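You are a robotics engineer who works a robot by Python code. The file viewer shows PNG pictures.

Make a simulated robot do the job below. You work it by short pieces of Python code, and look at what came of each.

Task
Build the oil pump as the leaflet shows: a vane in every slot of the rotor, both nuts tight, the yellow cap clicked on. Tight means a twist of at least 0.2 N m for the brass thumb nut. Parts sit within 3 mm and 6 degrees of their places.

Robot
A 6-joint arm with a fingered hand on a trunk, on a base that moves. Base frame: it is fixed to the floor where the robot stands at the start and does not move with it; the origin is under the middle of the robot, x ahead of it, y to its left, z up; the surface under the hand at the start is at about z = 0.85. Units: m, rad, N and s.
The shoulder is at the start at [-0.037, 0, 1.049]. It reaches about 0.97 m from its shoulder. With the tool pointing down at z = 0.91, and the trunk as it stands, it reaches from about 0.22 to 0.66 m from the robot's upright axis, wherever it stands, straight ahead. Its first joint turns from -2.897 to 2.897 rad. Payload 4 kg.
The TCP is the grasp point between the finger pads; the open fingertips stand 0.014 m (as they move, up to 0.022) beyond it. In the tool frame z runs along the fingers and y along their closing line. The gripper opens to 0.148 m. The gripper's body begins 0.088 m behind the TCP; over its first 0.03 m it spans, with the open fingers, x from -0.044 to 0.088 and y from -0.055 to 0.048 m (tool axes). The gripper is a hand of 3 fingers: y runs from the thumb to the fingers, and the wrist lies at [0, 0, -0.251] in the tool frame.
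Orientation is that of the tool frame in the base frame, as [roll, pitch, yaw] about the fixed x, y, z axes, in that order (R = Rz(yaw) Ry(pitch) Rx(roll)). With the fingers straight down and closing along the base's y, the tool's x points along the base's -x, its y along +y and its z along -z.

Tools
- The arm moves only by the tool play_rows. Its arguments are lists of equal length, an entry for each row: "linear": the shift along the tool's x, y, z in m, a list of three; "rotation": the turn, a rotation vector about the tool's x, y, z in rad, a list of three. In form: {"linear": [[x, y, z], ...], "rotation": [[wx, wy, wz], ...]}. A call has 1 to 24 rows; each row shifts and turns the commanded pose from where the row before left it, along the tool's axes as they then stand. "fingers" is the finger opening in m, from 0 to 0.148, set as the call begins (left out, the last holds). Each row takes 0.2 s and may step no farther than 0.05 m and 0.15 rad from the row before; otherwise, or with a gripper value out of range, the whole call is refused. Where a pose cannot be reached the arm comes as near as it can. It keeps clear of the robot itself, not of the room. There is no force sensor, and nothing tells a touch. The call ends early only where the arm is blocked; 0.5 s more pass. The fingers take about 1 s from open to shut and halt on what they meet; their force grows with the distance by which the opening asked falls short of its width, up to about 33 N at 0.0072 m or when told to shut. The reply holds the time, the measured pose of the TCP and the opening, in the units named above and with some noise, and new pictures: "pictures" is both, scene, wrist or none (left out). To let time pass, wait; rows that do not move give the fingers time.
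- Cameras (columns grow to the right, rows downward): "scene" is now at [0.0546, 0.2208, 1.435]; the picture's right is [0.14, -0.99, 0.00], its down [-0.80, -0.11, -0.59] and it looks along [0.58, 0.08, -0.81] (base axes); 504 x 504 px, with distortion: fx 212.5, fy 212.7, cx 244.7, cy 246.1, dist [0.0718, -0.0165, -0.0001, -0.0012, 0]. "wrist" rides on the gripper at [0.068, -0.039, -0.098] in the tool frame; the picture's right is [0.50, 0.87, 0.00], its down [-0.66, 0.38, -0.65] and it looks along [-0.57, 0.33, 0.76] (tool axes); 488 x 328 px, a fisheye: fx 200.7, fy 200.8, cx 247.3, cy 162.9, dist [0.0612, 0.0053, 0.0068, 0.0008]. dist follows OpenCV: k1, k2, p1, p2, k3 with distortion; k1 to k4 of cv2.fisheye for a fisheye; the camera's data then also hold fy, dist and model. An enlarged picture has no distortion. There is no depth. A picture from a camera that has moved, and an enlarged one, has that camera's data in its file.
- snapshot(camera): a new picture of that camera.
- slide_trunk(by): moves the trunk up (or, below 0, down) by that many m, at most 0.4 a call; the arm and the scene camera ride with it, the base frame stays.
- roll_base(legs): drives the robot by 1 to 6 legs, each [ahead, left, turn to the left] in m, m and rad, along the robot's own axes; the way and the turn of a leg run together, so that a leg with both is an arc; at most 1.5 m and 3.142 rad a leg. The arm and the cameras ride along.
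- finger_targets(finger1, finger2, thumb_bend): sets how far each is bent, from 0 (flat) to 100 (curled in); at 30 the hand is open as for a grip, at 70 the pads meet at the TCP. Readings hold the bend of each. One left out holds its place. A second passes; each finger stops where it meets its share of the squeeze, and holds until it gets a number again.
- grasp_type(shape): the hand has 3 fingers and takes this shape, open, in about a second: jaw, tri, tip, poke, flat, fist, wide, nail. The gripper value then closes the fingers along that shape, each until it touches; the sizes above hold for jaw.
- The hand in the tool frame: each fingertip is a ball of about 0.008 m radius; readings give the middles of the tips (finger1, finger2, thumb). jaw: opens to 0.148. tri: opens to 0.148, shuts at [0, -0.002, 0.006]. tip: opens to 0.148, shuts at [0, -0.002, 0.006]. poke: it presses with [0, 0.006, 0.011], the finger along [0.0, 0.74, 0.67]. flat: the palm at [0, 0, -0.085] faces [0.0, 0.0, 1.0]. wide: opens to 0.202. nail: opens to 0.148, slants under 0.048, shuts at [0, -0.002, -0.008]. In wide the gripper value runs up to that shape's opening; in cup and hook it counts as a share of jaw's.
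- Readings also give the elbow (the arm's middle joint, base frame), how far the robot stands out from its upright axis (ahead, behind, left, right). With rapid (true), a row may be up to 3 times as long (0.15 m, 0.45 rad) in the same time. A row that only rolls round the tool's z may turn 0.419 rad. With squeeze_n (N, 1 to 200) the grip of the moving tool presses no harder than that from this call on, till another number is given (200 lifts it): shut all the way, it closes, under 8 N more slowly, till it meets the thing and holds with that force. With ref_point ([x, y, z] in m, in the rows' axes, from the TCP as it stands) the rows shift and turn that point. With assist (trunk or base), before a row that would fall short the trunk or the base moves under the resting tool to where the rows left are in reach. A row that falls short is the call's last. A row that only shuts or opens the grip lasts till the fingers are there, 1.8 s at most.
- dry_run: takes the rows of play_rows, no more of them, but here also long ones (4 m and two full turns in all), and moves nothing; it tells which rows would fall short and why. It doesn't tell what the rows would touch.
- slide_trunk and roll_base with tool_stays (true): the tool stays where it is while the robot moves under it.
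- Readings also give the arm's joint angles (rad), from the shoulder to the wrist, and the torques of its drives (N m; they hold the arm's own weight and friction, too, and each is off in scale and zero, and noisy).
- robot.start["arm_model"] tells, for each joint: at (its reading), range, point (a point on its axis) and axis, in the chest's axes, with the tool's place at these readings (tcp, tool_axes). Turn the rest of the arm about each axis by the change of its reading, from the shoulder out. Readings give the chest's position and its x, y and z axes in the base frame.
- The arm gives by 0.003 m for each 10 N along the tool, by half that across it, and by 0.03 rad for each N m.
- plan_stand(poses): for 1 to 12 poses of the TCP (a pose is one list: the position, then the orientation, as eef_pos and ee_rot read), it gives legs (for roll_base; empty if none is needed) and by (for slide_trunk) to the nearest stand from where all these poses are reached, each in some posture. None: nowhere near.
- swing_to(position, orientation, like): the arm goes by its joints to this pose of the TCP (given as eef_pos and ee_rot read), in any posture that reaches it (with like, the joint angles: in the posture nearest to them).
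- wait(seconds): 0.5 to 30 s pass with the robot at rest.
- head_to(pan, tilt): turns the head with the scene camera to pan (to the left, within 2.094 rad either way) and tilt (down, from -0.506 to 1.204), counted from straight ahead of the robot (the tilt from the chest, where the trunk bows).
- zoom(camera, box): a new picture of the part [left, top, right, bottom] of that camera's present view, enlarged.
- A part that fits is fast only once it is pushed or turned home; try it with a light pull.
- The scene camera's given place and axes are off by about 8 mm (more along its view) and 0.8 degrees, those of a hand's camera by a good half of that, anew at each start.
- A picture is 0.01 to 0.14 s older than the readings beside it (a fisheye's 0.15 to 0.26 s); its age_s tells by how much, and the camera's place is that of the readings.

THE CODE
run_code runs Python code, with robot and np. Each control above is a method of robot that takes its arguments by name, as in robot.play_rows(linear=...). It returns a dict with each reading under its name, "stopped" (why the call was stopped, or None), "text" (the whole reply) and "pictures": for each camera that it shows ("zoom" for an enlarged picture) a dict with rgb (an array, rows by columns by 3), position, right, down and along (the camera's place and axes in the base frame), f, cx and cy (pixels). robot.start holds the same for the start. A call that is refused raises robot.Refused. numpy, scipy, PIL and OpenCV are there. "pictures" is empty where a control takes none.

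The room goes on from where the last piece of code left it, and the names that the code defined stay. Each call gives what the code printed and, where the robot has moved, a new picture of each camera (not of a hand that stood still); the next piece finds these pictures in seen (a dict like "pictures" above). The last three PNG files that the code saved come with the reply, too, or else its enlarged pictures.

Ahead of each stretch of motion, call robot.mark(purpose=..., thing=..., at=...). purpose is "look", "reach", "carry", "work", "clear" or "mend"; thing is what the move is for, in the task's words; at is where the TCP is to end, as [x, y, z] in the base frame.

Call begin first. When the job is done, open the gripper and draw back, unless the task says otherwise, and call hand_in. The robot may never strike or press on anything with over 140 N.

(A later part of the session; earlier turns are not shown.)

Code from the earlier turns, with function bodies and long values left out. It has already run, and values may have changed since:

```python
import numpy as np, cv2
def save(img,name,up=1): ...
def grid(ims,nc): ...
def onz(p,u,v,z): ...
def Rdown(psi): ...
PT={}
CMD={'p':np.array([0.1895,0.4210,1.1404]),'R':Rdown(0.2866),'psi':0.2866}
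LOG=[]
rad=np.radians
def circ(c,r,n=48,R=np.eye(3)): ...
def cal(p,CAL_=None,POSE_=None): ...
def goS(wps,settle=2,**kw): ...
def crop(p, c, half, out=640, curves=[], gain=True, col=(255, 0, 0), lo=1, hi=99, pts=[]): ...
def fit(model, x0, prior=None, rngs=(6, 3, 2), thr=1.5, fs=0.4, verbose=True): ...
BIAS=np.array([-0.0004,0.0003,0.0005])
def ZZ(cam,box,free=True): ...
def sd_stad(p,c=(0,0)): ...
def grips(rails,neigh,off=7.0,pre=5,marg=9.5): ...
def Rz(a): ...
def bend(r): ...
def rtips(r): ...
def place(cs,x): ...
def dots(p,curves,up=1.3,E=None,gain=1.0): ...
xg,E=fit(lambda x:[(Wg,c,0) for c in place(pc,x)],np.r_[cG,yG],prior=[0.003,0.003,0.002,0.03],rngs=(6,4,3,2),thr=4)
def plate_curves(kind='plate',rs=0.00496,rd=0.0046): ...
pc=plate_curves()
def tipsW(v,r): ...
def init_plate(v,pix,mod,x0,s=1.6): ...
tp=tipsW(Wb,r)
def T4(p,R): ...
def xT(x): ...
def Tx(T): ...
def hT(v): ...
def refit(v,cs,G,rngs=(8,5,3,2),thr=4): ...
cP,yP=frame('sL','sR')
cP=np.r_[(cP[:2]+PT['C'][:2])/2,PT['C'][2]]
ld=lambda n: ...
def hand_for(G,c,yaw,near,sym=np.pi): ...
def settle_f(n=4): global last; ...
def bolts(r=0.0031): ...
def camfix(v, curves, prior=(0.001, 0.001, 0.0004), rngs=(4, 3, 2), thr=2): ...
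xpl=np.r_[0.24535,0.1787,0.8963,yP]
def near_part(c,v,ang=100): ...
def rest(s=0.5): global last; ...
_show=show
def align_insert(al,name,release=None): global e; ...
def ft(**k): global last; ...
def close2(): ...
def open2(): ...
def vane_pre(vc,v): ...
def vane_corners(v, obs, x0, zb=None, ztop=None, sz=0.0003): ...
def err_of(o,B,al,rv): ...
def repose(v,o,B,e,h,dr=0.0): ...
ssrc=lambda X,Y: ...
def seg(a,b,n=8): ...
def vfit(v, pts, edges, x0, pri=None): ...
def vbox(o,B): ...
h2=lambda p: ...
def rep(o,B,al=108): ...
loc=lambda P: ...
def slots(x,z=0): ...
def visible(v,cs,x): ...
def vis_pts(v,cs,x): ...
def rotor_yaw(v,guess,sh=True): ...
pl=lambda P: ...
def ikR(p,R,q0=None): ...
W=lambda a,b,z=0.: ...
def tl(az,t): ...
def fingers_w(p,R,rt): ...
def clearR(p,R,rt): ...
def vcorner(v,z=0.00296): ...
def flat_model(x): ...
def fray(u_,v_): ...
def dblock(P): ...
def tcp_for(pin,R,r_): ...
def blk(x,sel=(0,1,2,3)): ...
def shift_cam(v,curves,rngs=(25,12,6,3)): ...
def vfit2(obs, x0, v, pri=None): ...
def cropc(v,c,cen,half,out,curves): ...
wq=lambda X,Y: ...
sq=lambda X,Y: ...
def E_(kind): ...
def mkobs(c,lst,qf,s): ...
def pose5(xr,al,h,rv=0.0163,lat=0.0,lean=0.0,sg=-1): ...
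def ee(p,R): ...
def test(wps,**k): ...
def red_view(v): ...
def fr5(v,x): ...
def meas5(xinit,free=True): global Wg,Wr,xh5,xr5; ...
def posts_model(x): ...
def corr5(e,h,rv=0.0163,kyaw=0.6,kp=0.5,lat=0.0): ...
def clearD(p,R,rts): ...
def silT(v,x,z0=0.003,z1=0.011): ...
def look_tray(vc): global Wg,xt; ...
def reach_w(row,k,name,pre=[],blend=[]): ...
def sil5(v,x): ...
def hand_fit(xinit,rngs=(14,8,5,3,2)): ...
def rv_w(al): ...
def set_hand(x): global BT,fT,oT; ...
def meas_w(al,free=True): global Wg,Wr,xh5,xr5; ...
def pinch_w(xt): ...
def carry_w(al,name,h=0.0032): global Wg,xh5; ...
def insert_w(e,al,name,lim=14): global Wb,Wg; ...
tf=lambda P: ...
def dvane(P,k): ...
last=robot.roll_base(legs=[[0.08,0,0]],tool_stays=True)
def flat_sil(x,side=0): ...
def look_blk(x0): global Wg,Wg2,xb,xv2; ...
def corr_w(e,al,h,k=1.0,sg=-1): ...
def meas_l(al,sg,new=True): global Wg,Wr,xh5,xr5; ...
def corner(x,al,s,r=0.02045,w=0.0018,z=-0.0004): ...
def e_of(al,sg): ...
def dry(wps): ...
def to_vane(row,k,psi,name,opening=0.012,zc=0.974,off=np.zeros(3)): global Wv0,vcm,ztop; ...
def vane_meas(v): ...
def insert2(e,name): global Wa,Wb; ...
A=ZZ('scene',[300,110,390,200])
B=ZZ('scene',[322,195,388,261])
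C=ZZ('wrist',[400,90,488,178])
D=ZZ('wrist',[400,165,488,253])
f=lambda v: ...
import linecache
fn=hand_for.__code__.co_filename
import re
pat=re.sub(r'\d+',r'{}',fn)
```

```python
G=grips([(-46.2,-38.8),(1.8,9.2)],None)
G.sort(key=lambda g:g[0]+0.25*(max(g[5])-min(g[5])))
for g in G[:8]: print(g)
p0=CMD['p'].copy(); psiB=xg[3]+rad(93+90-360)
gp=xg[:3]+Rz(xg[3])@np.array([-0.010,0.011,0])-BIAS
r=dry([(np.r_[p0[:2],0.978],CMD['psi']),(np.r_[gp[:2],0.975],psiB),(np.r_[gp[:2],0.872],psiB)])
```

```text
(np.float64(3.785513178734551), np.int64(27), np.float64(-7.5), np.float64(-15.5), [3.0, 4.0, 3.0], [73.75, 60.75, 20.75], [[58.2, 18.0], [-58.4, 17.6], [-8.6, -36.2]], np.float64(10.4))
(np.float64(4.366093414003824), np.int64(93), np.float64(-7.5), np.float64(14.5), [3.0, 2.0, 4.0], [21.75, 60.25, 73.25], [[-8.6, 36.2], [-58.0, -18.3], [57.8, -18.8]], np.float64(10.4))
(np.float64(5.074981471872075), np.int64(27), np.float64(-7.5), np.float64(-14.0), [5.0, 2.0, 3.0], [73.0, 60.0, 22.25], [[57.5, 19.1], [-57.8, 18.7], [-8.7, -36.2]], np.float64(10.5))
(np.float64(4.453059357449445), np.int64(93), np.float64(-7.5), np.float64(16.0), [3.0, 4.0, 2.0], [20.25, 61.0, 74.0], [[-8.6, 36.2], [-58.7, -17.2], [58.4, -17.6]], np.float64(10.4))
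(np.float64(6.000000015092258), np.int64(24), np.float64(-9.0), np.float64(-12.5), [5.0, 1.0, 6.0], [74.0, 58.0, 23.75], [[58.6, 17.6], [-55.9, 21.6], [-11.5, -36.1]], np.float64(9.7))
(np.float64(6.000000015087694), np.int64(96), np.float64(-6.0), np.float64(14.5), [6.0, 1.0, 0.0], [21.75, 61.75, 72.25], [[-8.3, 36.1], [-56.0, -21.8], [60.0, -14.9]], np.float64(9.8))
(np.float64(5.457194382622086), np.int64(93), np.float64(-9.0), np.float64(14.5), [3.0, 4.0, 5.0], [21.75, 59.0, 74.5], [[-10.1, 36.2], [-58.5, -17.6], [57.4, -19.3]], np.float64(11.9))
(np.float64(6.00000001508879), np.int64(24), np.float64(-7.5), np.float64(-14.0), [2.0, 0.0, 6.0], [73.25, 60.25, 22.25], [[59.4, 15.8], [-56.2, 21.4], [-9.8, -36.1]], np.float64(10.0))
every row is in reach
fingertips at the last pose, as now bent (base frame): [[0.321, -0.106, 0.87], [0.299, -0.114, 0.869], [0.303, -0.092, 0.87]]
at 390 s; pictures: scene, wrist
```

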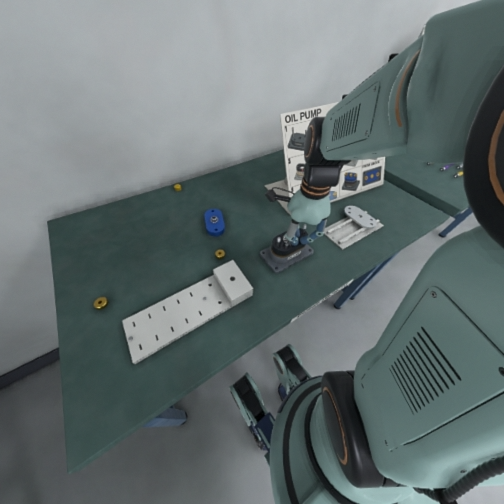

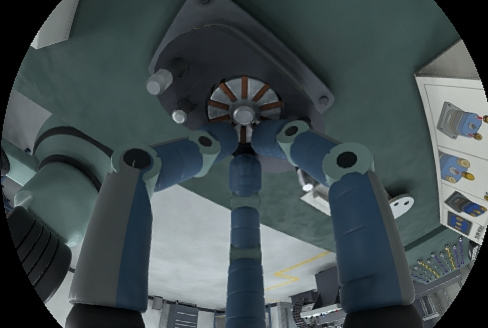

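```python
gp=xg[:3]+Rz(xg[3])@np.array([-0.009,0.011,0])-BIAS
robot.mark(purpose='clear',thing='vane 10',at=[p0[0],p0[1],0.975])
goS([(np.r_[p0[:2],0.972],CMD['psi'])],settle=0,vstart=0.008,vend=0.025)
robot.mark(purpose='reach',thing='grey plate',at=[gp[0],gp[1],0.873])
r=goS([(np.r_[p0[:2],0.992],CMD['psi']),(np.r_[gp[:2],0.975],psiB),(np.r_[gp[:2],0.905],psiB)],fingers=0.138,squeeze_n=33,blend=[0.02,0.06],vstart=0.02,settle=0)
r=ft(finger1=bend(78.5),finger2=bend(63.5),thumb_bend=bend(31))
Wb=ZZ('wrist',[170,30,370,230])
xg2,E=fit(lambda x:[(Wb,c,0) for c in place(pc,x)],xg,prior=[0.003,0.003,0.002,0.03],rngs=(8,5,3,2),thr=4)
save(dots(Wb,place(pc,xg2),1.8),'t3.png')
```

```text
ft ([79.5, 63.7, 31.2], [0.0063, 0.0059, 0.0053])
n 166 inl 0.87 med 0.24 x [ 319.39 -108.94  869.23  291.37] sd [0.02 0.03 0.06 0.73]
at 394 s; pictures: scene, wrist, t3.png
```

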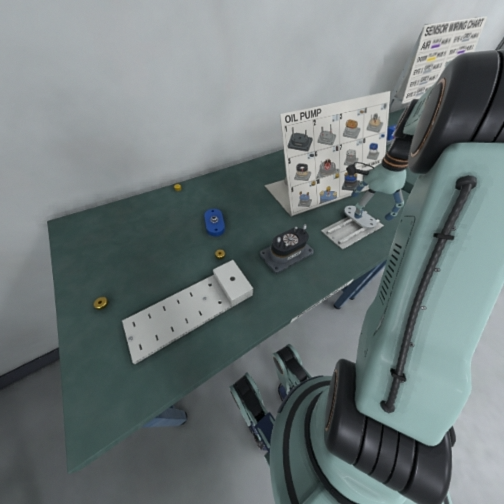

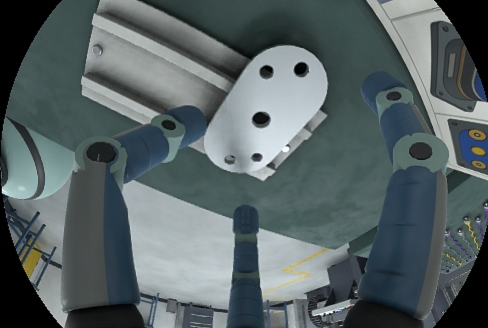

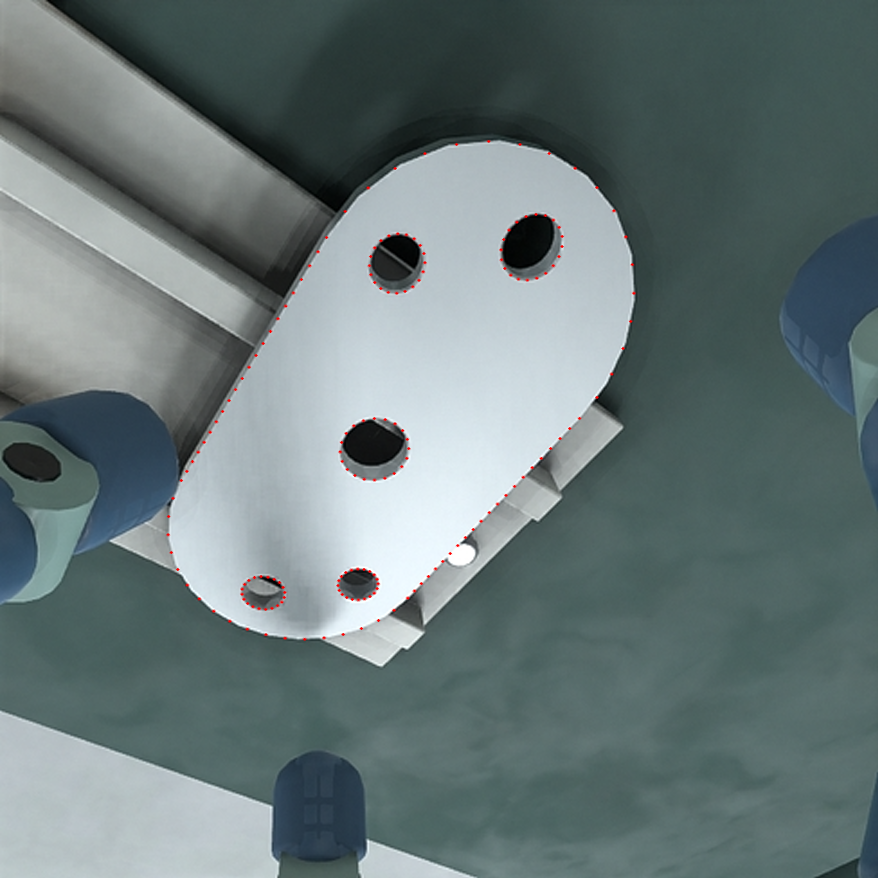

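```python
S=ZZ('scene',[270,220,308,258]); a_=crop(S,(252,252),250,900)[0]
print((Wb['tp']-CMD['p'])*1e3)
gp=xg2[:3]+Rz(xg2[3])@np.array([-0.009,0.011,0])-BIAS; psiB=xg2[3]+rad(93+90-360)
r=goS([(np.r_[gp[:2],0.892],psiB),(np.r_[gp[:2],0.8722],psiB)],v=0.012,vstart=0.006,vend=0.004,blend=0.01,settle=0); rest(0.5); _show(last); print(rtips(last))
Wb=ZZ('wrist',[160,40,380,260])
xg3,E=fit(lambda x:[(Wb,c,0) for c in place(pc,x)],xg2,prior=[0.003,0.003,0.002,0.03],rngs=(8,5,3,2),thr=4)
tp=tipsW(Wb,last); L=np.array([loc(xg3[:3],xg3[3],t) for t in tp]); print(L,sd_stad(L[:,:2])[0])
save(np.hstack([a_,cv2.resize(dots(Wb,place(pc,xg3),1.8),(900,900))]),'t3.png')
```

```text
[0.9431 0.1777 2.0211]
t 395.9 pos [ 308.9 -102.2  876.7] err [ 0.9 -0.9  4.5] rerr [-4.1  0.7 -1.7] psi -160.3 open 0.085 bend [31.0, 40.0, 57.0] q [0.974, 0.435, 0.0, 1.548, 0.192, 1.045, 0.456] tau [3.28, -17.5, -0.21, -6.78, 0.11, 0.09, 0.01] 
([79.5, 63.7, 31.2], [0.0063, 0.0059, 0.0053])
n 179 inl 0.92 med 0.18 x [ 319.05 -109.05  869.68  292.26] sd [0.02 0.02 0.04 0.63]
Traceback (most recent call last):
  File "code221", line 7, in <module>
    tp=tipsW(Wb,last); L=np.array([loc(xg3[:3],xg3[3],t) for t in tp]); print(L,sd_stad(L[:,:2])[0])
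                                   ~~~^^^^^^^^^^^^^^^^^^
TypeError: <lambda>() takes 1 positional argument but 3 were given
at 396 s; pictures: scene, wrist, 827_zoom.png, 830_zoom.png
```

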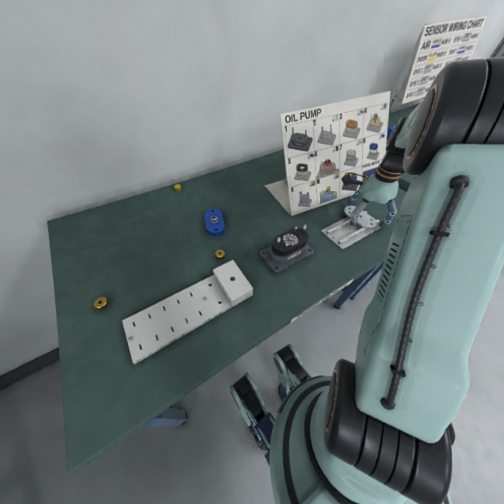

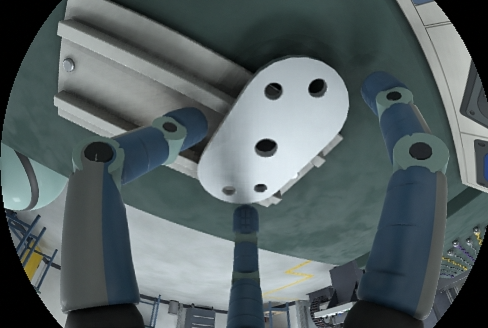

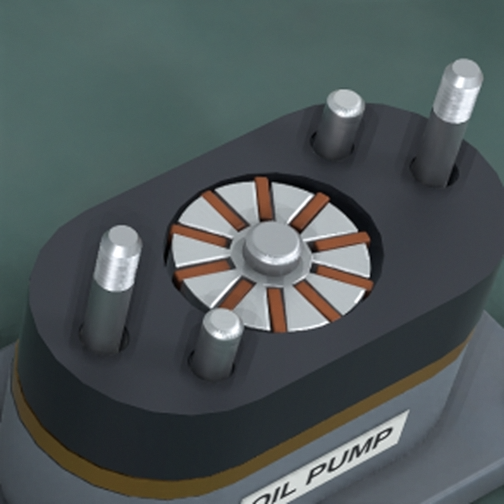

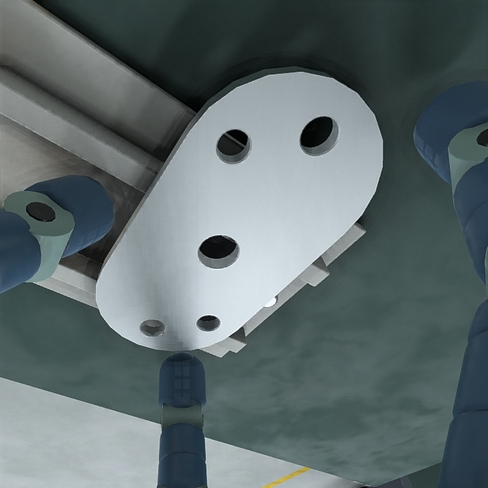

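```python
def locp(x,t): return (Rz(-x[3])@(np.array(t)-x[:3])*1e3).round(1)
tp=tipsW(Wb,last); L=np.array([locp(xg3,t) for t in tp]); print(L,sd_stad(L[:,:2])[0],(Wb['tp']-CMD['p'])*1e3)
for c_,r_ in LOG[-3:]: print((c_['p']*1e3).round(1),(np.array(r_['eef_pos'])-c_['p']).round(4),np.round(r_['joint torques'],1),r_['chest position'],r_['trunk travel left (down, up)'])
Sb=ZZ('scene',[335,190,395,250])
save(np.hstack([cv2.resize(Sb['rgb'],(900,900),interpolation=cv2.INTER_CUBIC),cv2.resize(dots(Wb,place(pc,xg3),1.8),(900,900))]),'t3.png')
```

```text
[[ 62.7 -26.3  -1.1]
 [-61.8 -24.1  -0.5]
 [-10.   41.3  -0.2]] [15.3416 13.3302 12.3   ] [ 0.4346 -0.3541  2.6812]
[233.8 162.1 972. ] [-0.0012 -0.0017  0.0012] [ 1.  -8.3 -0.4 -7.3  0.1  0.1  0. ] [-0.1625, 0.2135, 0.9782] [-0.122, 0.195]
[ 308.  -102.9  905. ] [ 0.0011 -0.0007  0.0021] [  3.1 -17.3  -0.2  -6.6   0.1  -0.    0. ] [-0.1625, 0.2135, 0.9782] [-0.122, 0.195]
[ 308.  -101.3  872.2] [ 0.0009 -0.0007  0.0045] [  3.2 -17.7  -0.3  -6.5   0.1  -0.    0. ] [-0.1625, 0.2135, 0.9782] [-0.122, 0.195]
at 396 s; pictures: t3.png
```

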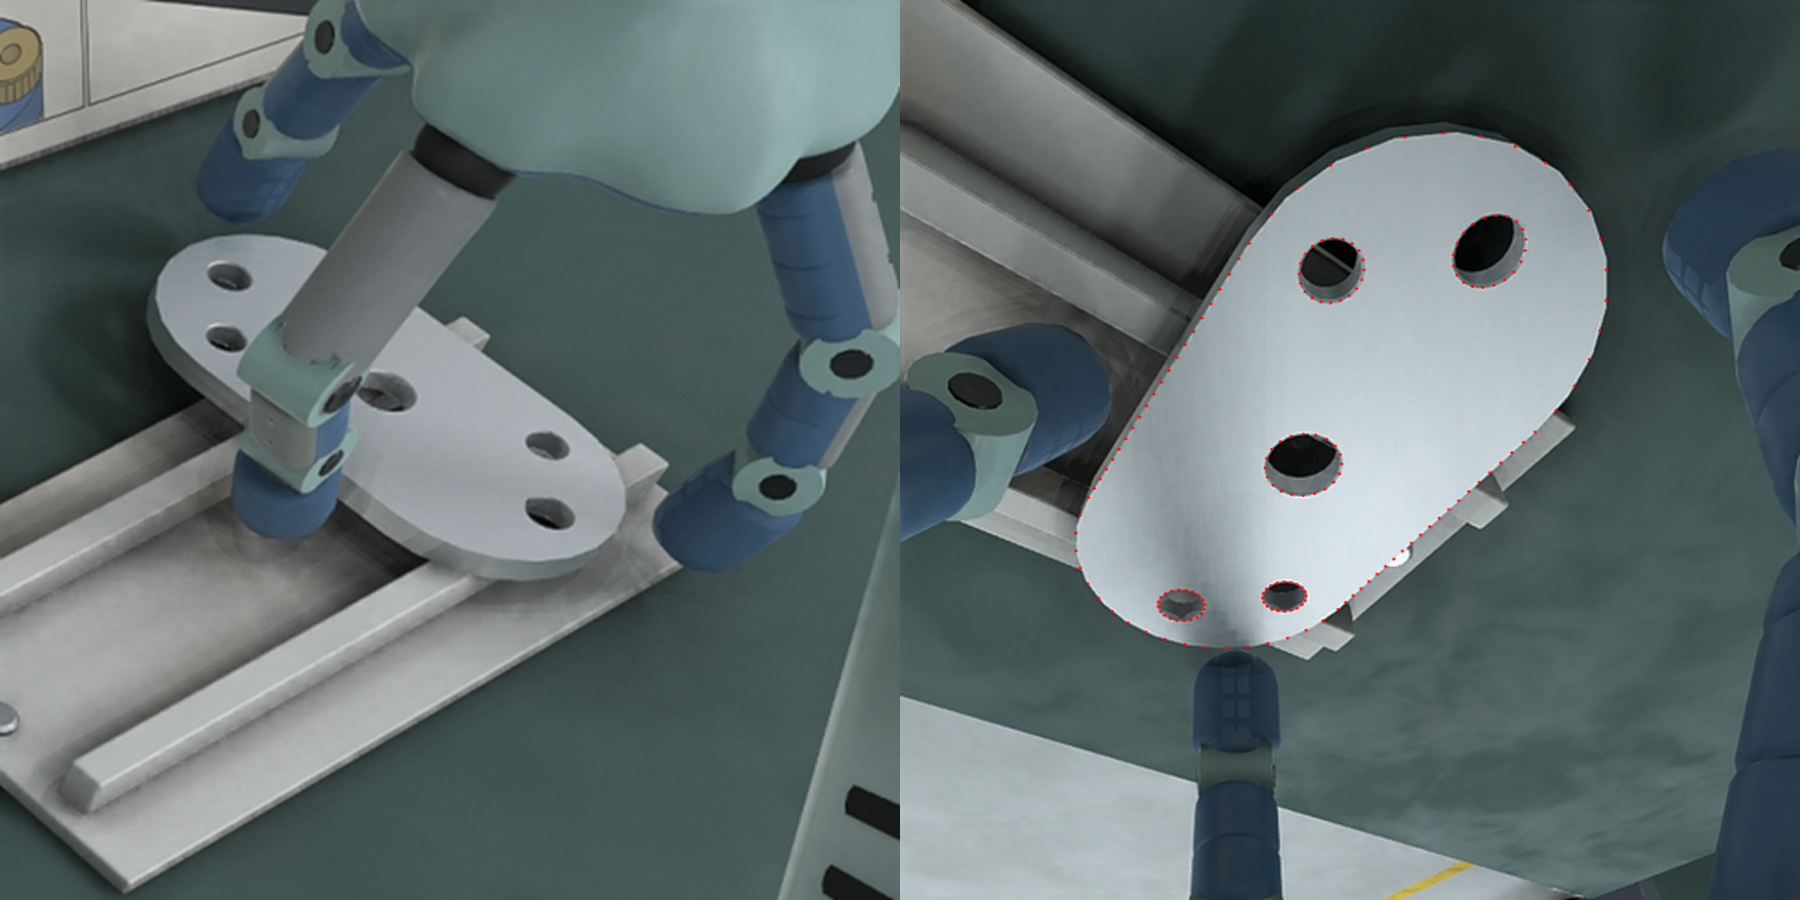

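```python
r=goS([(CMD['p']-[0,0,0.0024],psiB)],v=0.002,settle=0); _show(r)
r=ft(finger1=bend(64.5),finger2=bend(51),thumb_bend=bend(22.5)); settle_f()
Wb=ZZ('wrist',[160,40,380,260])
xg4,E=fit(lambda x:[(Wb,c,0) for c in place(pc,x)],np.r_[xg3,0,0],prior=[0.004,0.004,0.002,0.05,0.02,0.02],rngs=(20,14,8,5,3,2),thr=4)
tp=tipsW(Wb,last); L=np.array([locp(xg4,t) for t in tp]); print(L,sd_stad(L[:,:2])[0],(Wb['tp']-CMD['p'])*1e3); _show(last)
save(dots(Wb,place(pc,xg4),1.8),'t3.png')
```

```text
t 396.4 pos [ 308.5 -102.3  871.1] err [ 0.5 -1.   1.3] rerr [-4.1  0.7 -1.7] psi -160.3 open 0.085 bend [31.0, 40.0, 57.0] q [0.974, 0.438, 0.0, 1.552, 0.192, 1.038, 0.454] tau [3.11, -17.37, -0.3, -6.7, 0.13, -0.01, 0.0] 
ft ([72.5, 54.3, 22.8], [0.0045, 0.0057, 0.0063])
([72.5, 54.3, 22.8], [0.0045, 0.0057, 0.0063])
([72.5, 53.8, 24.4], [0.0045, 0.0051, 0.0058])
([72.5, 53.8, 24.4], [0.0045, 0.0051, 0.0058])
n 169 inl 0.85 med 0.16 x [ 321.24 -110.51  869.79  253.46  -18.37  -19.66] sd [0.02 0.03 0.06 0.84 1.86 1.11]
[[ 55.  -20.2  -3. ]
 [-54.4 -18.8  -3.3]
 [-12.6  35.9  -4.3]] [5.5259 4.2295 6.9   ] [ 0.5657 -0.4607  1.5371]
t 399.2 pos [ 308.5 -102.3  871.1] err [ 0.5 -1.   1.3] rerr [-4.7  2.6 -1.7] psi -160.3 open 0.0714 bend [36.0, 45.0, 61.0] q [0.974, 0.438, 0.0, 1.552, 0.192, 1.04, 0.454] tau [3.18, -17.7, -0.27, -6.95, 0.15, 0.03, 0.03]
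at 399 s; pictures: scene, wrist, t3.png
```

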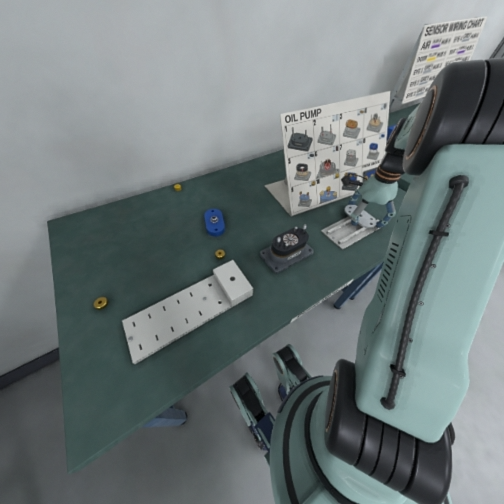

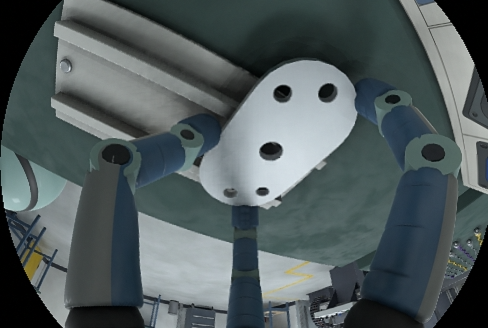

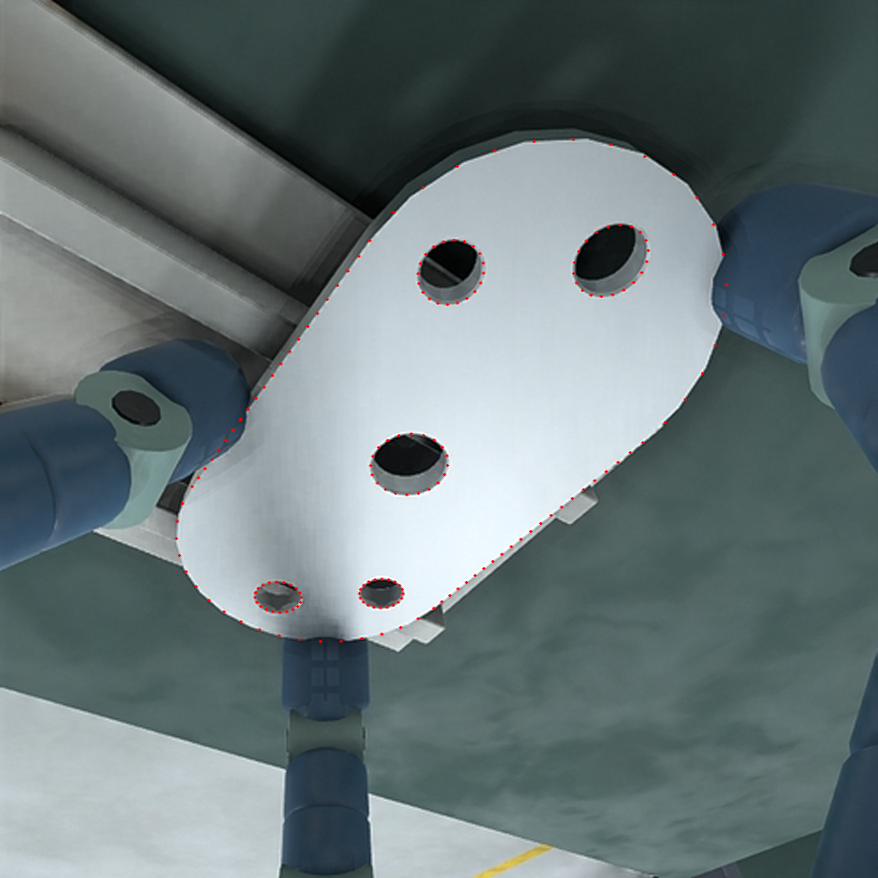

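```python
def hand6(G,c,yaw,near,sym=np.pi):
    _,ps=hand_for(G,c,yaw,near,sym); yw=ps+Tx(T4(np.zeros(3),Rdown(0))@G)[3]
    T=T4(np.array(c,float),Rz(yw))@np.linalg.inv(G); x=Tx(T4(np.zeros(3),T[:3,:3]@Rdown(0).T)); x[3]+=2*np.pi*np.round((ps-x[3])/(2*np.pi))
    return T[:3,3],x[3],x[4:6]
Gp=np.linalg.inv(hT(Wb))@xT(xg4); p0=CMD['p'].copy()
tp_,ps,tt=hand6(Gp,np.r_[cP[:2],0.9243],yP,rad(-70))
robot.mark(purpose='carry',thing='grey plate',at=tp_.tolist())
r=goS([(p0+[0,0,0.016],psiB)],v=0.007,vstart=0.003,settle=0); rest(0.5); print(rtips(last))
Wb=ZZ('wrist',[160,40,380,260]); x_,Gp2,dm=refit(Wb,pc,Gp)
if dm<0.002:
    Gp=Gp2
    tp_,ps,tt=hand6(Gp,np.r_[cP[:2],0.9610],yP,rad(-70)); tp_=tp_-BIAS; print(np.degrees(ps),tt)
    r=goS([(np.r_[p0[:2],0.992],psiB),(np.r_[tp_[:2],0.992],ps,tt),(tp_,ps,tt)],v=0.03,acc=0.008,blend=[0.08,0.02],vend=0.005,settle=0); rest(0.6); _show(last); print(rtips(last))
    Wb=ZZ('wrist',[160,40,380,260]); x_,Gp,dm=refit(Wb,pc,Gp)
Wa=ZZ('wrist',[160,0,360,200]); Sr=ZZ('scene',[258,205,320,267])
save(grid([dots(Wa,place(pc,x_)+bolts(),1.8,gain=1.2),dots(Sr,place(pc,x_)+bolts(),1.74,gain=1.2)],2),'t3.png')
```

```text
([71.7, 53.8, 24.4], [0.0045, 0.0051, 0.0058])
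n 173 inl 0.89 med 0.13 x [ 321.59 -110.61  885.68  252.63  -20.48  -19.67] sd [0.02 0.03 0.06 0.82 1.77 1.05]
moved in hand mm [-0.01  0.05 -0.07] mrad [-2.1  0.5 -0.5]
-67.99198049521723 [-0.0223  0.0156]
t 405.1 pos [237.9 164.4 962.6] err [-0.1 -0.8  0. ] rerr [-6.  -1.6  0.9] psi -68.0 open 0.0714 bend [36.0, 45.0, 61.0] q [0.487, -0.14, 0.0, 2.018, 0.073, 1.087, -0.613] tau [0.85, -9.49, -0.37, -7.3, 0.07, 0.08, 0.0] 
([71.7, 53.8, 24.4], [0.0045, 0.0051, 0.0058])
n 174 inl 0.62 med 0.32 x [ 246.3   178.54  960.71 1869.42   -5.07   -3.23] sd [0.04 0.03 0.08 1.12 1.34 2.29]
moved in hand mm [ 0.19 -0.01 -0.16] mrad [-1.2  1.1  3.2]
at 405 s; pictures: scene, wrist, t3.png
```

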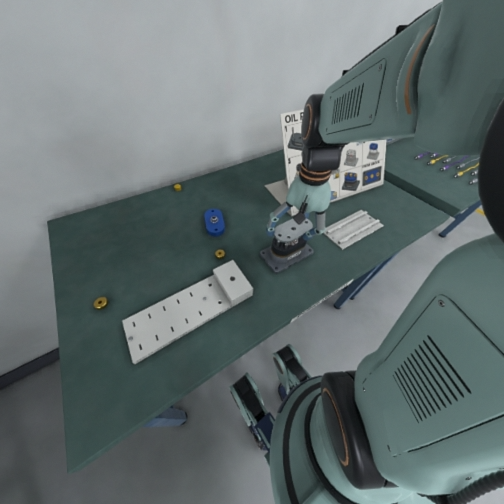

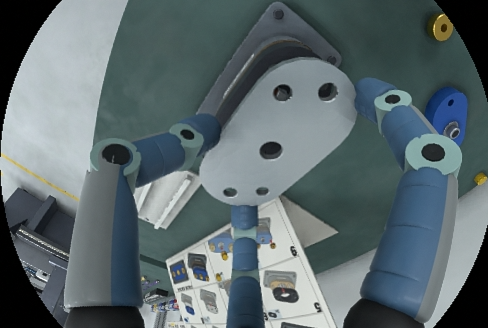

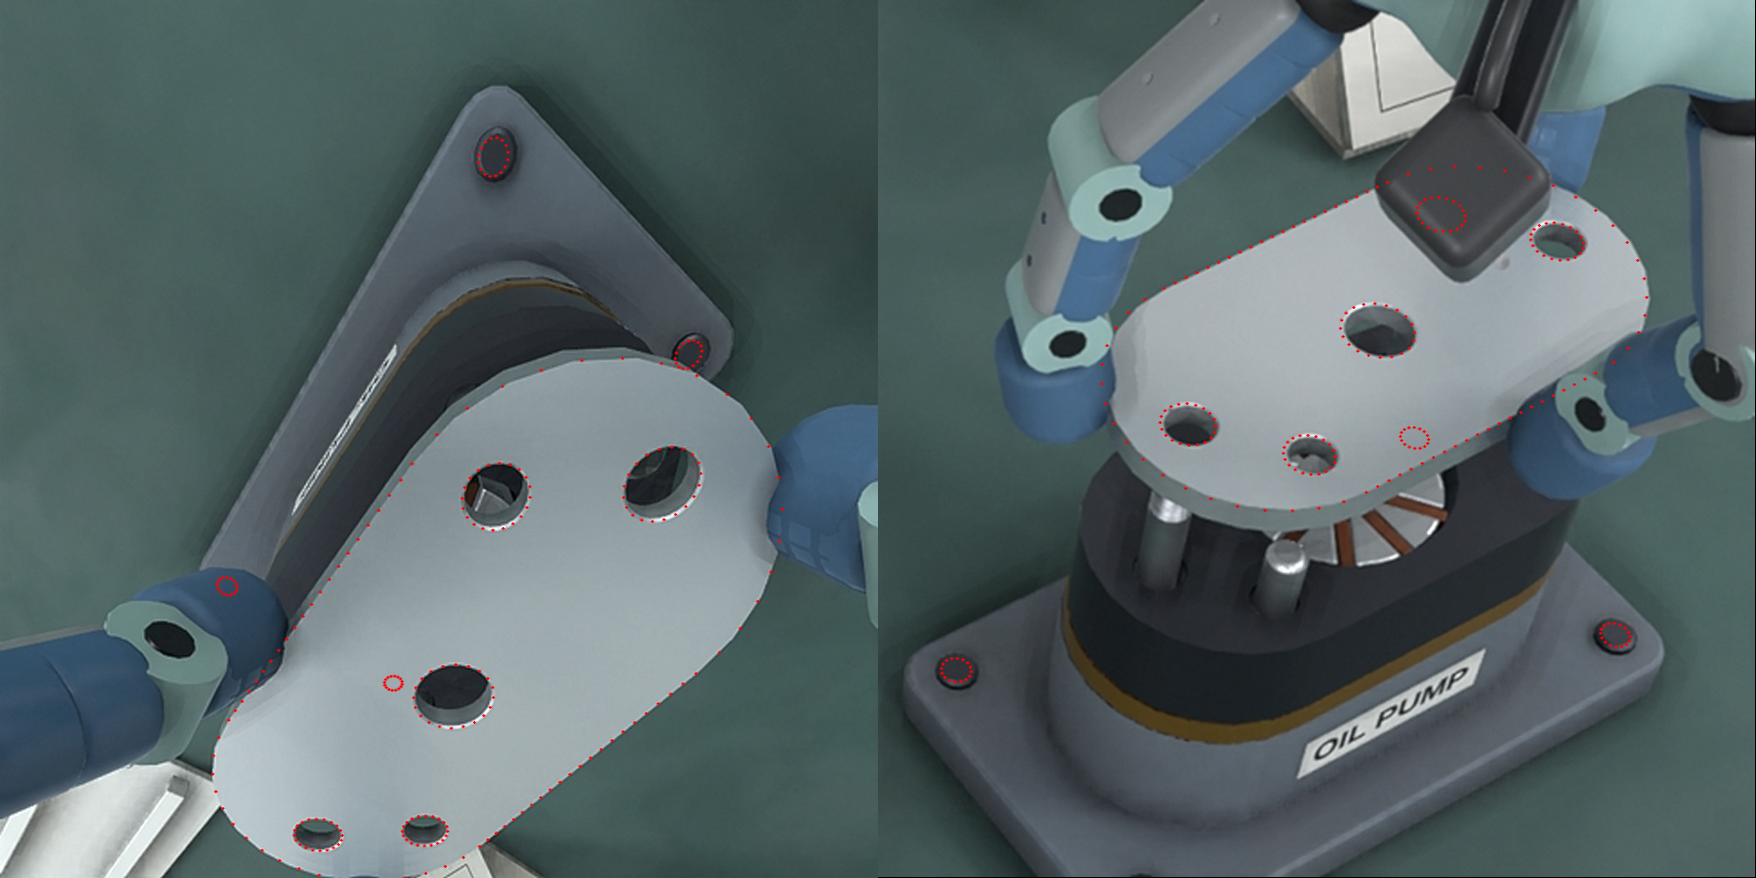

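```python
xb_=xpl
dW=camfix(Wa,bolts()[:1]+[near_part(place(pc[:1],xpl)[0],Wa,50)],prior=(0.001,0.001,0.0005))
dS=camfix(Sr,bolts()[:1]+bolts()[3:]+[near_part(place(pc[:1],xpl)[0],Sr,70)],rngs=(5,3,2))
xs,E=fit(lambda x:[(Sr,c,0) for c in place(pc,x)],x_,prior=[0.003,0.003,0.0002,0.03,0.004,0.004],rngs=(4,3,2),thr=3)
xw,E=fit(lambda x:[(Wa,c,0) for c in place(pc,x)],x_,prior=[0.003,0.003,0.002,0.03,0.01,0.01],rngs=(4,3,2),thr=3)
print('wrist',(x_[:3]-dW-cP)*1e3,(x_[3]-yP)*1e3,(xw[:3]-dW-cP)*1e3,(xw[3]-yP)*1e3,'scene',(xs[:3]-dS-cP)*1e3,(xs[3]-yP)*1e3)
print([ (n,pl(PT[n])) for n in ('b1','b2','b3','b4','sL','sR')])
```

```text
n 31 inl 0.61 med 0.27 x [-0.87 -0.72  0.12] sd [0.07 0.08 0.33]
n 41 inl 0.68 med 0.18 x [ 0.85 -0.98  0.11] sd [0.24 0.16 0.37]
n 146 inl 0.67 med 0.22 x [ 246.44  177.98  960.64 1872.17   -5.99    1.36] sd [0.15 0.11 0.18 0.97 1.03 1.4 ]
n 170 inl 0.63 med 0.3 x [ 246.29  178.54  960.77 1869.74   -4.78   -2.76] sd [0.04 0.03 0.08 1.1  1.32 2.23]
wrist [ 1.4738  0.8287 70.2461] 4.376537538916425 [ 1.4553  0.8246 70.307 ] 4.701271129988305 scene [-0.1158  0.5298 70.1908] 7.130078435665599
[('b1', array([ 62.6, -32.5, -54.4])), ('b2', array([ 62.6,  31.3, -54.4])), ('b3', array([-61.6,  31.7, -54.4])), ('b4', array([-61.4, -32.8, -54.4])), ('sL', array([44.3, -0.4, 31.4])), ('sR', array([-43.6,  -0.4,  31.4]))]
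at 405 s; pictures: none, as the robot has not moved
```

```python
xy=CMD['p'][:2]-[0.0007,0.0005]; ps=CMD['psi']-0.005; tt=CMD['tilt']+[0.004,0.001]; zoff=CMD['p'][2]-x_[2]
r=goS([(np.r_[xy,0.958+zoff],ps,tt),(np.r_[xy,0.9425+zoff],ps,tt)],v=0.004,vstart=0.002,vend=0.004,blend=0.001,settle=0); rest(0.6); _show(last)
Wb=ZZ('wrist',[160,40,380,260]); x_,Gp,dm=refit(Wb,pc,Gp)
Wa=ZZ('wrist',[262,50,352,140]); Sr=ZZ('scene',[265,215,315,265])
save(grid([dots(Wa,[],1.8,gain=1.2),dots(Sr,[],1.74,gain=1.2)],2),'t3.png')
```

```text
t 406.9 pos [237.7 164.4 945.9] err [ 0.4 -0.3  1.6] rerr [-11.6  -0.9  -1.1] psi -68.3 open 0.0714 bend [36.0, 45.0, 61.0] q [0.483, -0.12, 0.0, 2.049, 0.075, 1.037, -0.606] tau [0.94, -9.7, -0.11, -7.18, 0.05, 0.08, 0.03] 
n 155 inl 0.7 med 0.27 x [ 245.98  178.03  943.14 1863.38   -3.72   -0.34] sd [0.04 0.03 0.08 1.11 1.29 2.19]
moved in hand mm [0.06 0.03 0.02] mrad [ 1.1 -1.4  0.7]
at 407 s; pictures: scene, wrist, t3.png
```

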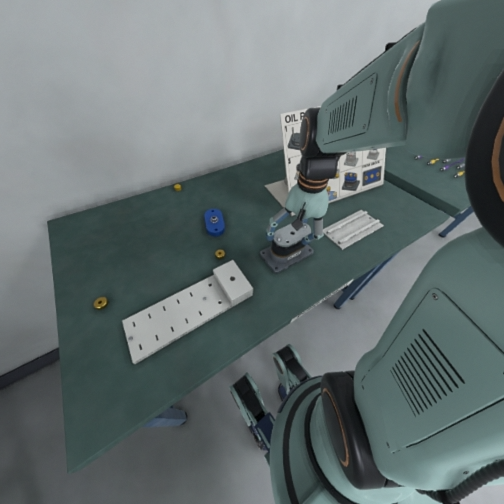

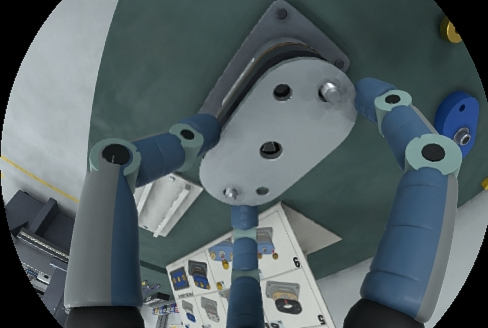

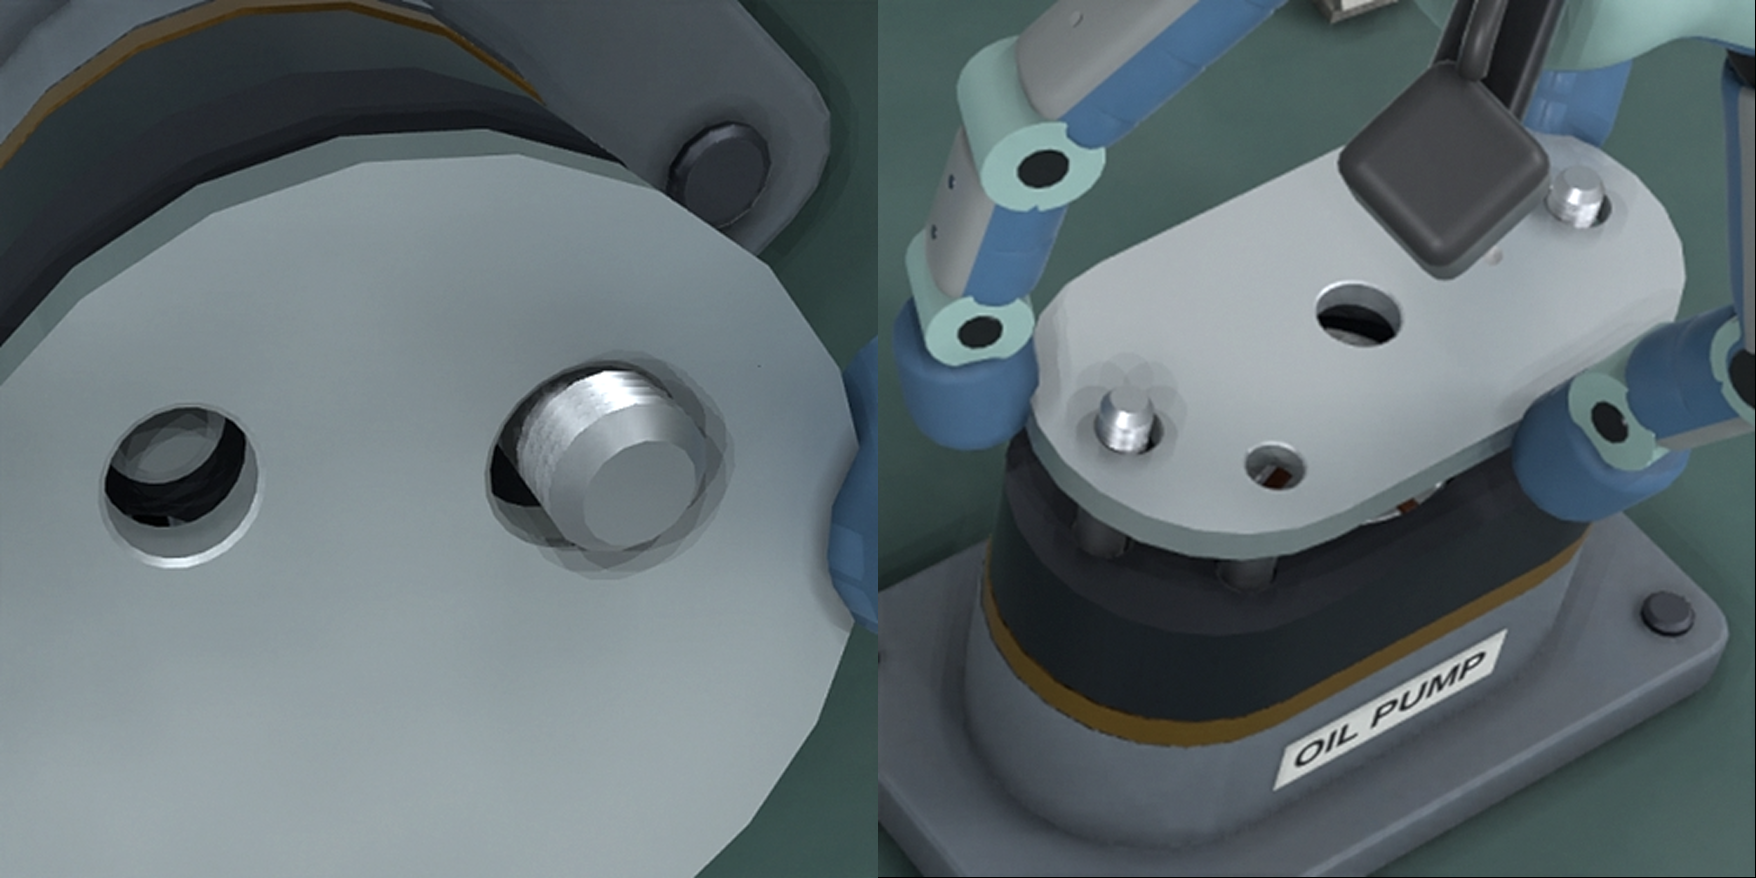

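```python
c=cal(Wa); st=onz(c,(640+.5)/1.8-.5,(493+.5)/1.8-.5,0.9493); print(st*1e3,locp(x_,st))
xw,E=fit(lambda x:[(Wa,c_,0) for c_ in place([pc[3]],np.r_[x,x_[2:]])],x_[:2],prior=[0.001,0.001],rngs=(6,4,3),thr=3)
print(locp(np.r_[xw,x_[2:]],st))
Wq=ZZ('wrist',[212,172,252,212]); 
dst,E=fit(lambda x:[(Wq,circ(PT['sR']+np.r_[x,0],0.00265,16)[:-1],0)],np.zeros(2),prior=[0.002,0.002],rngs=(20,12,6),thr=3); print(locp(x_,PT['sR']+np.r_[dst,0]))
save(dots(Wq,[circ(PT['sR']+np.r_[dst,0],0.00265,16)]+place(pc,x_),1.6),'t3.png')
```

```text
[233.6004 221.4731 949.3   ] [45.2 -0.7  6.2]
n 14 inl 0.43 med 0.85 x [245.99 178.4 ] sd [0.04 0.03]
[44.8 -0.6  6.2]
n 11 inl 0.55 med 0.37 x [0.49 0.07] sd [0.03 0.02]
[-43.5  -0.6   6.2]
at 407 s; pictures: t3.png
```

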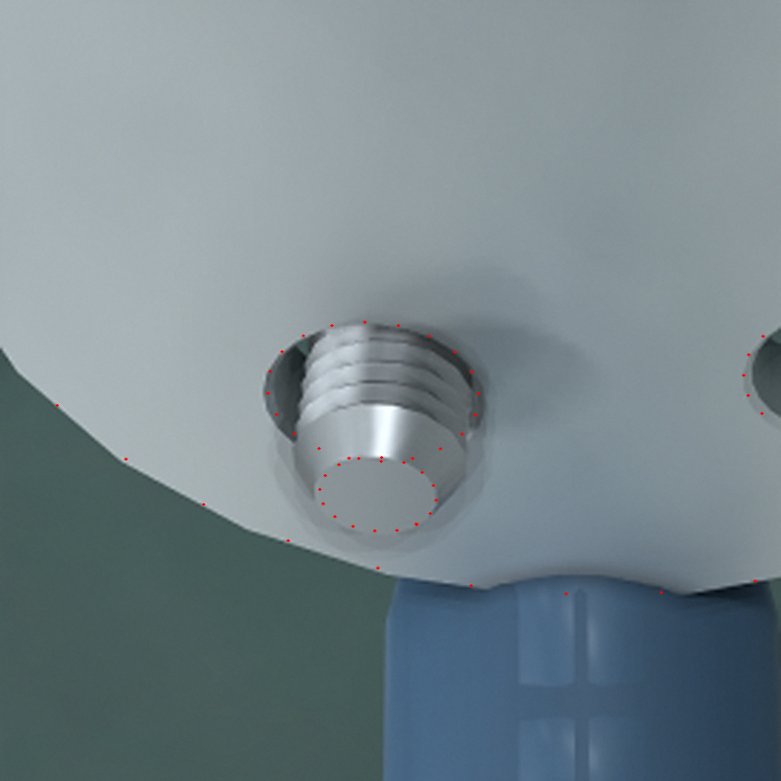

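```python
xy=CMD['p'][:2]+(Rz(x_[3])@[0.0004,-0.0005,0])[:2]; ps=CMD['psi']; tt=CMD['tilt']+[0.002,0]
r=goS([(np.r_[xy,0.940+zoff],ps,tt),(np.r_[xy,0.932+zoff],ps,tt)],v=0.003,vstart=0.002,vend=0.003,blend=0.001,settle=0); rest(0.5); _show(last)
Wb=ZZ('wrist',[160,40,380,260]); x_,Gp,dm=refit(Wb,pc,Gp)
if dm<0.001 and x_[2]<0.934:
    r=goS([(np.r_[xy,0.9232+zoff],ps,tt)],v=0.003,vstart=0.003,vend=0.002,settle=0); rest(0.5); _show(last)
    Wb=ZZ('wrist',[160,40,380,260]); x_,Gp,dm=refit(Wb,pc,Gp)
Sr=ZZ('scene',[265,215,315,265])
save(grid([dots(Wb,place(pc,x_),1.8,gain=1.2),dots(Sr,[],1.74,gain=1.2)],2),'t3.png')
```

```text
t 408.5 pos [237.9 164.2 935.3] err [ 0.3 -1.   1.5] rerr [-7.3 -5.9 -1. ] psi -68.3 open 0.0714 bend [36.0, 45.0, 61.0] q [0.485, -0.106, 0.0, 2.068, 0.087, 1.007, -0.616] tau [0.77, -9.78, -0.15, -6.9, 0.1, 0.11, 0.01] 
n 158 inl 0.66 med 0.23 x [ 246.    178.12  932.61 1865.41    1.41   -2.51] sd [0.04 0.03 0.08 0.97 1.25 2.15]
moved in hand mm [ 0.    0.05 -0.01] mrad [-0.3  0.5  1.9]
t 410.0 pos [237.9 165.  925.9] err [ 0.3 -0.2  0.9] rerr [-1.  -5.6 -3. ] psi -68.3 open 0.0671 bend [38.0, 46.0, 62.0] q [0.483, -0.096, 0.0, 2.082, 0.093, 0.981, -0.616] tau [2.56, -7.99, -0.21, -5.03, -1.16, -0.09, -0.11] 
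n 150 inl 0.78 med 0.27 x [ 244.91  177.47  923.98 1864.5    -0.16    0.21] sd [0.04 0.03 0.08 0.96 1.27 2.32]
moved in hand mm [-0.88  1.23  0.31] mrad [4.5 3.4 0.8]
at 410 s; pictures: scene, wrist, t3.png
```

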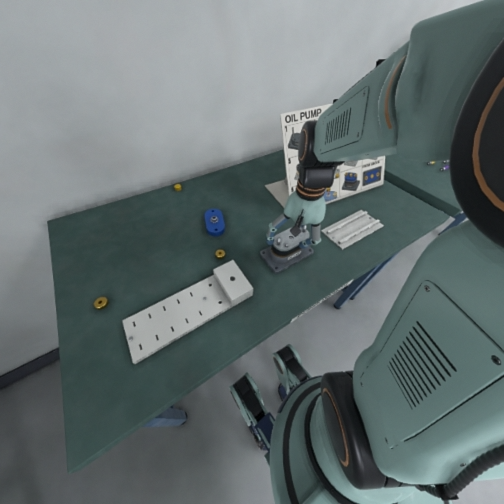

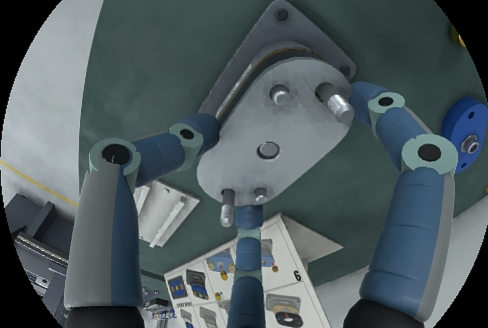

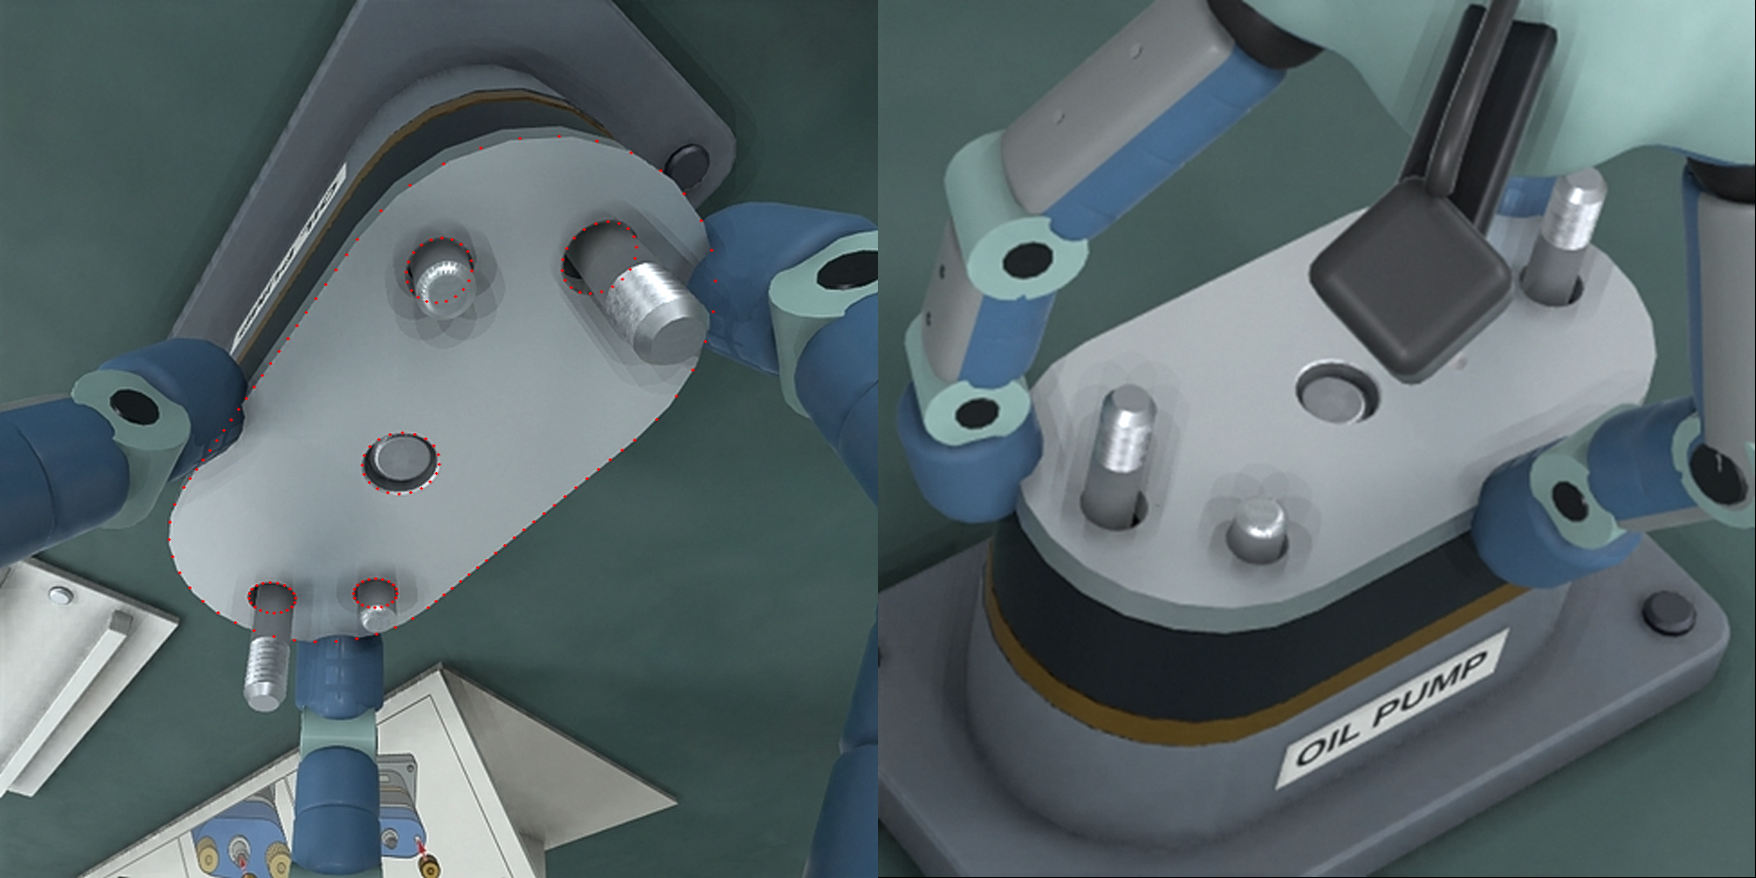

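```python
p0=CMD['p'].copy(); xgp=x_.copy()
cC=np.array([0.4215,0.3643,0.8687]); yC=rad(-2.8); psiC=yC
gp=cC+Rz(yC)@np.array([0,-0.005,0])-BIAS
r=dry([(np.r_[p0[:2],0.985],CMD['psi']),(np.r_[gp[:2],0.98],psiC),(np.r_[gp[:2],0.867],psiC)])
robot.mark(purpose='clear',thing='grey plate',at=[p0[0],p0[1],0.975])
r=ft(finger1=bend(80),finger2=bend(65),thumb_bend=bend(36))
goS([(np.r_[p0[:2],0.972],CMD['psi'],CMD['tilt'])],settle=0,vstart=0.006,vend=0.025,v=0.03)
robot.mark(purpose='reach',thing='blue cover',at=[gp[0],gp[1],0.867])
r=goS([(np.r_[p0[:2],0.992],CMD['psi']),(np.r_[gp[:2],0.975],psiC),(np.r_[gp[:2],0.905],psiC)],blend=[0.02,0.06],vstart=0.02,settle=0)
r=ft(finger1=bend(66),finger2=bend(66),thumb_bend=bend(37)); _show(last)
Wb=ZZ('wrist',[160,30,360,230]); cc_=plate_curves('cover')
xc,E=fit(lambda x:[(Wb,c,0) for c in place(cc_,x)],np.r_[cC,yC],prior=[0.003,0.003,0.002,0.03],rngs=(10,8,5,3,2),thr=3)
Sr=ZZ('scene',[265,215,315,265])
save(grid([dots(Wb,place(cc_,xc),1.8),dots(Sr,[],1.74,gain=1.2)],2),'t3.png')
```

```text
every row is in reach
fingertips at the last pose, as now bent (base frame): [[0.366, 0.396, 0.861], [0.47, 0.381, 0.86], [0.421, 0.336, 0.863]]
ft ([81.9, 66.3, 36.5], [0.0055, 0.0058, 0.0063])
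ft ([68.0, 66.3, 38.0], [0.0062, 0.0057, 0.006])
t 416.0 pos [422.1 356.7 904.4] err [ 0.4 -2.3 -0.6] rerr [-5.8 -4.7  2.3] psi -2.8 open 0.0777 bend [38.0, 38.0, 54.0] q [0.047, 0.384, 0.0, 1.398, 0.003, 1.147, -1.283] tau [0.37, -18.39, -0.17, -7.28, 0.11, 0.05, 0.02] 
n 110 inl 0.73 med 0.28 x [420.47 364.81 867.98 -48.88] sd [0.04 0.04 0.07 1.02]
at 416 s; pictures: scene, wrist, t3.png
```

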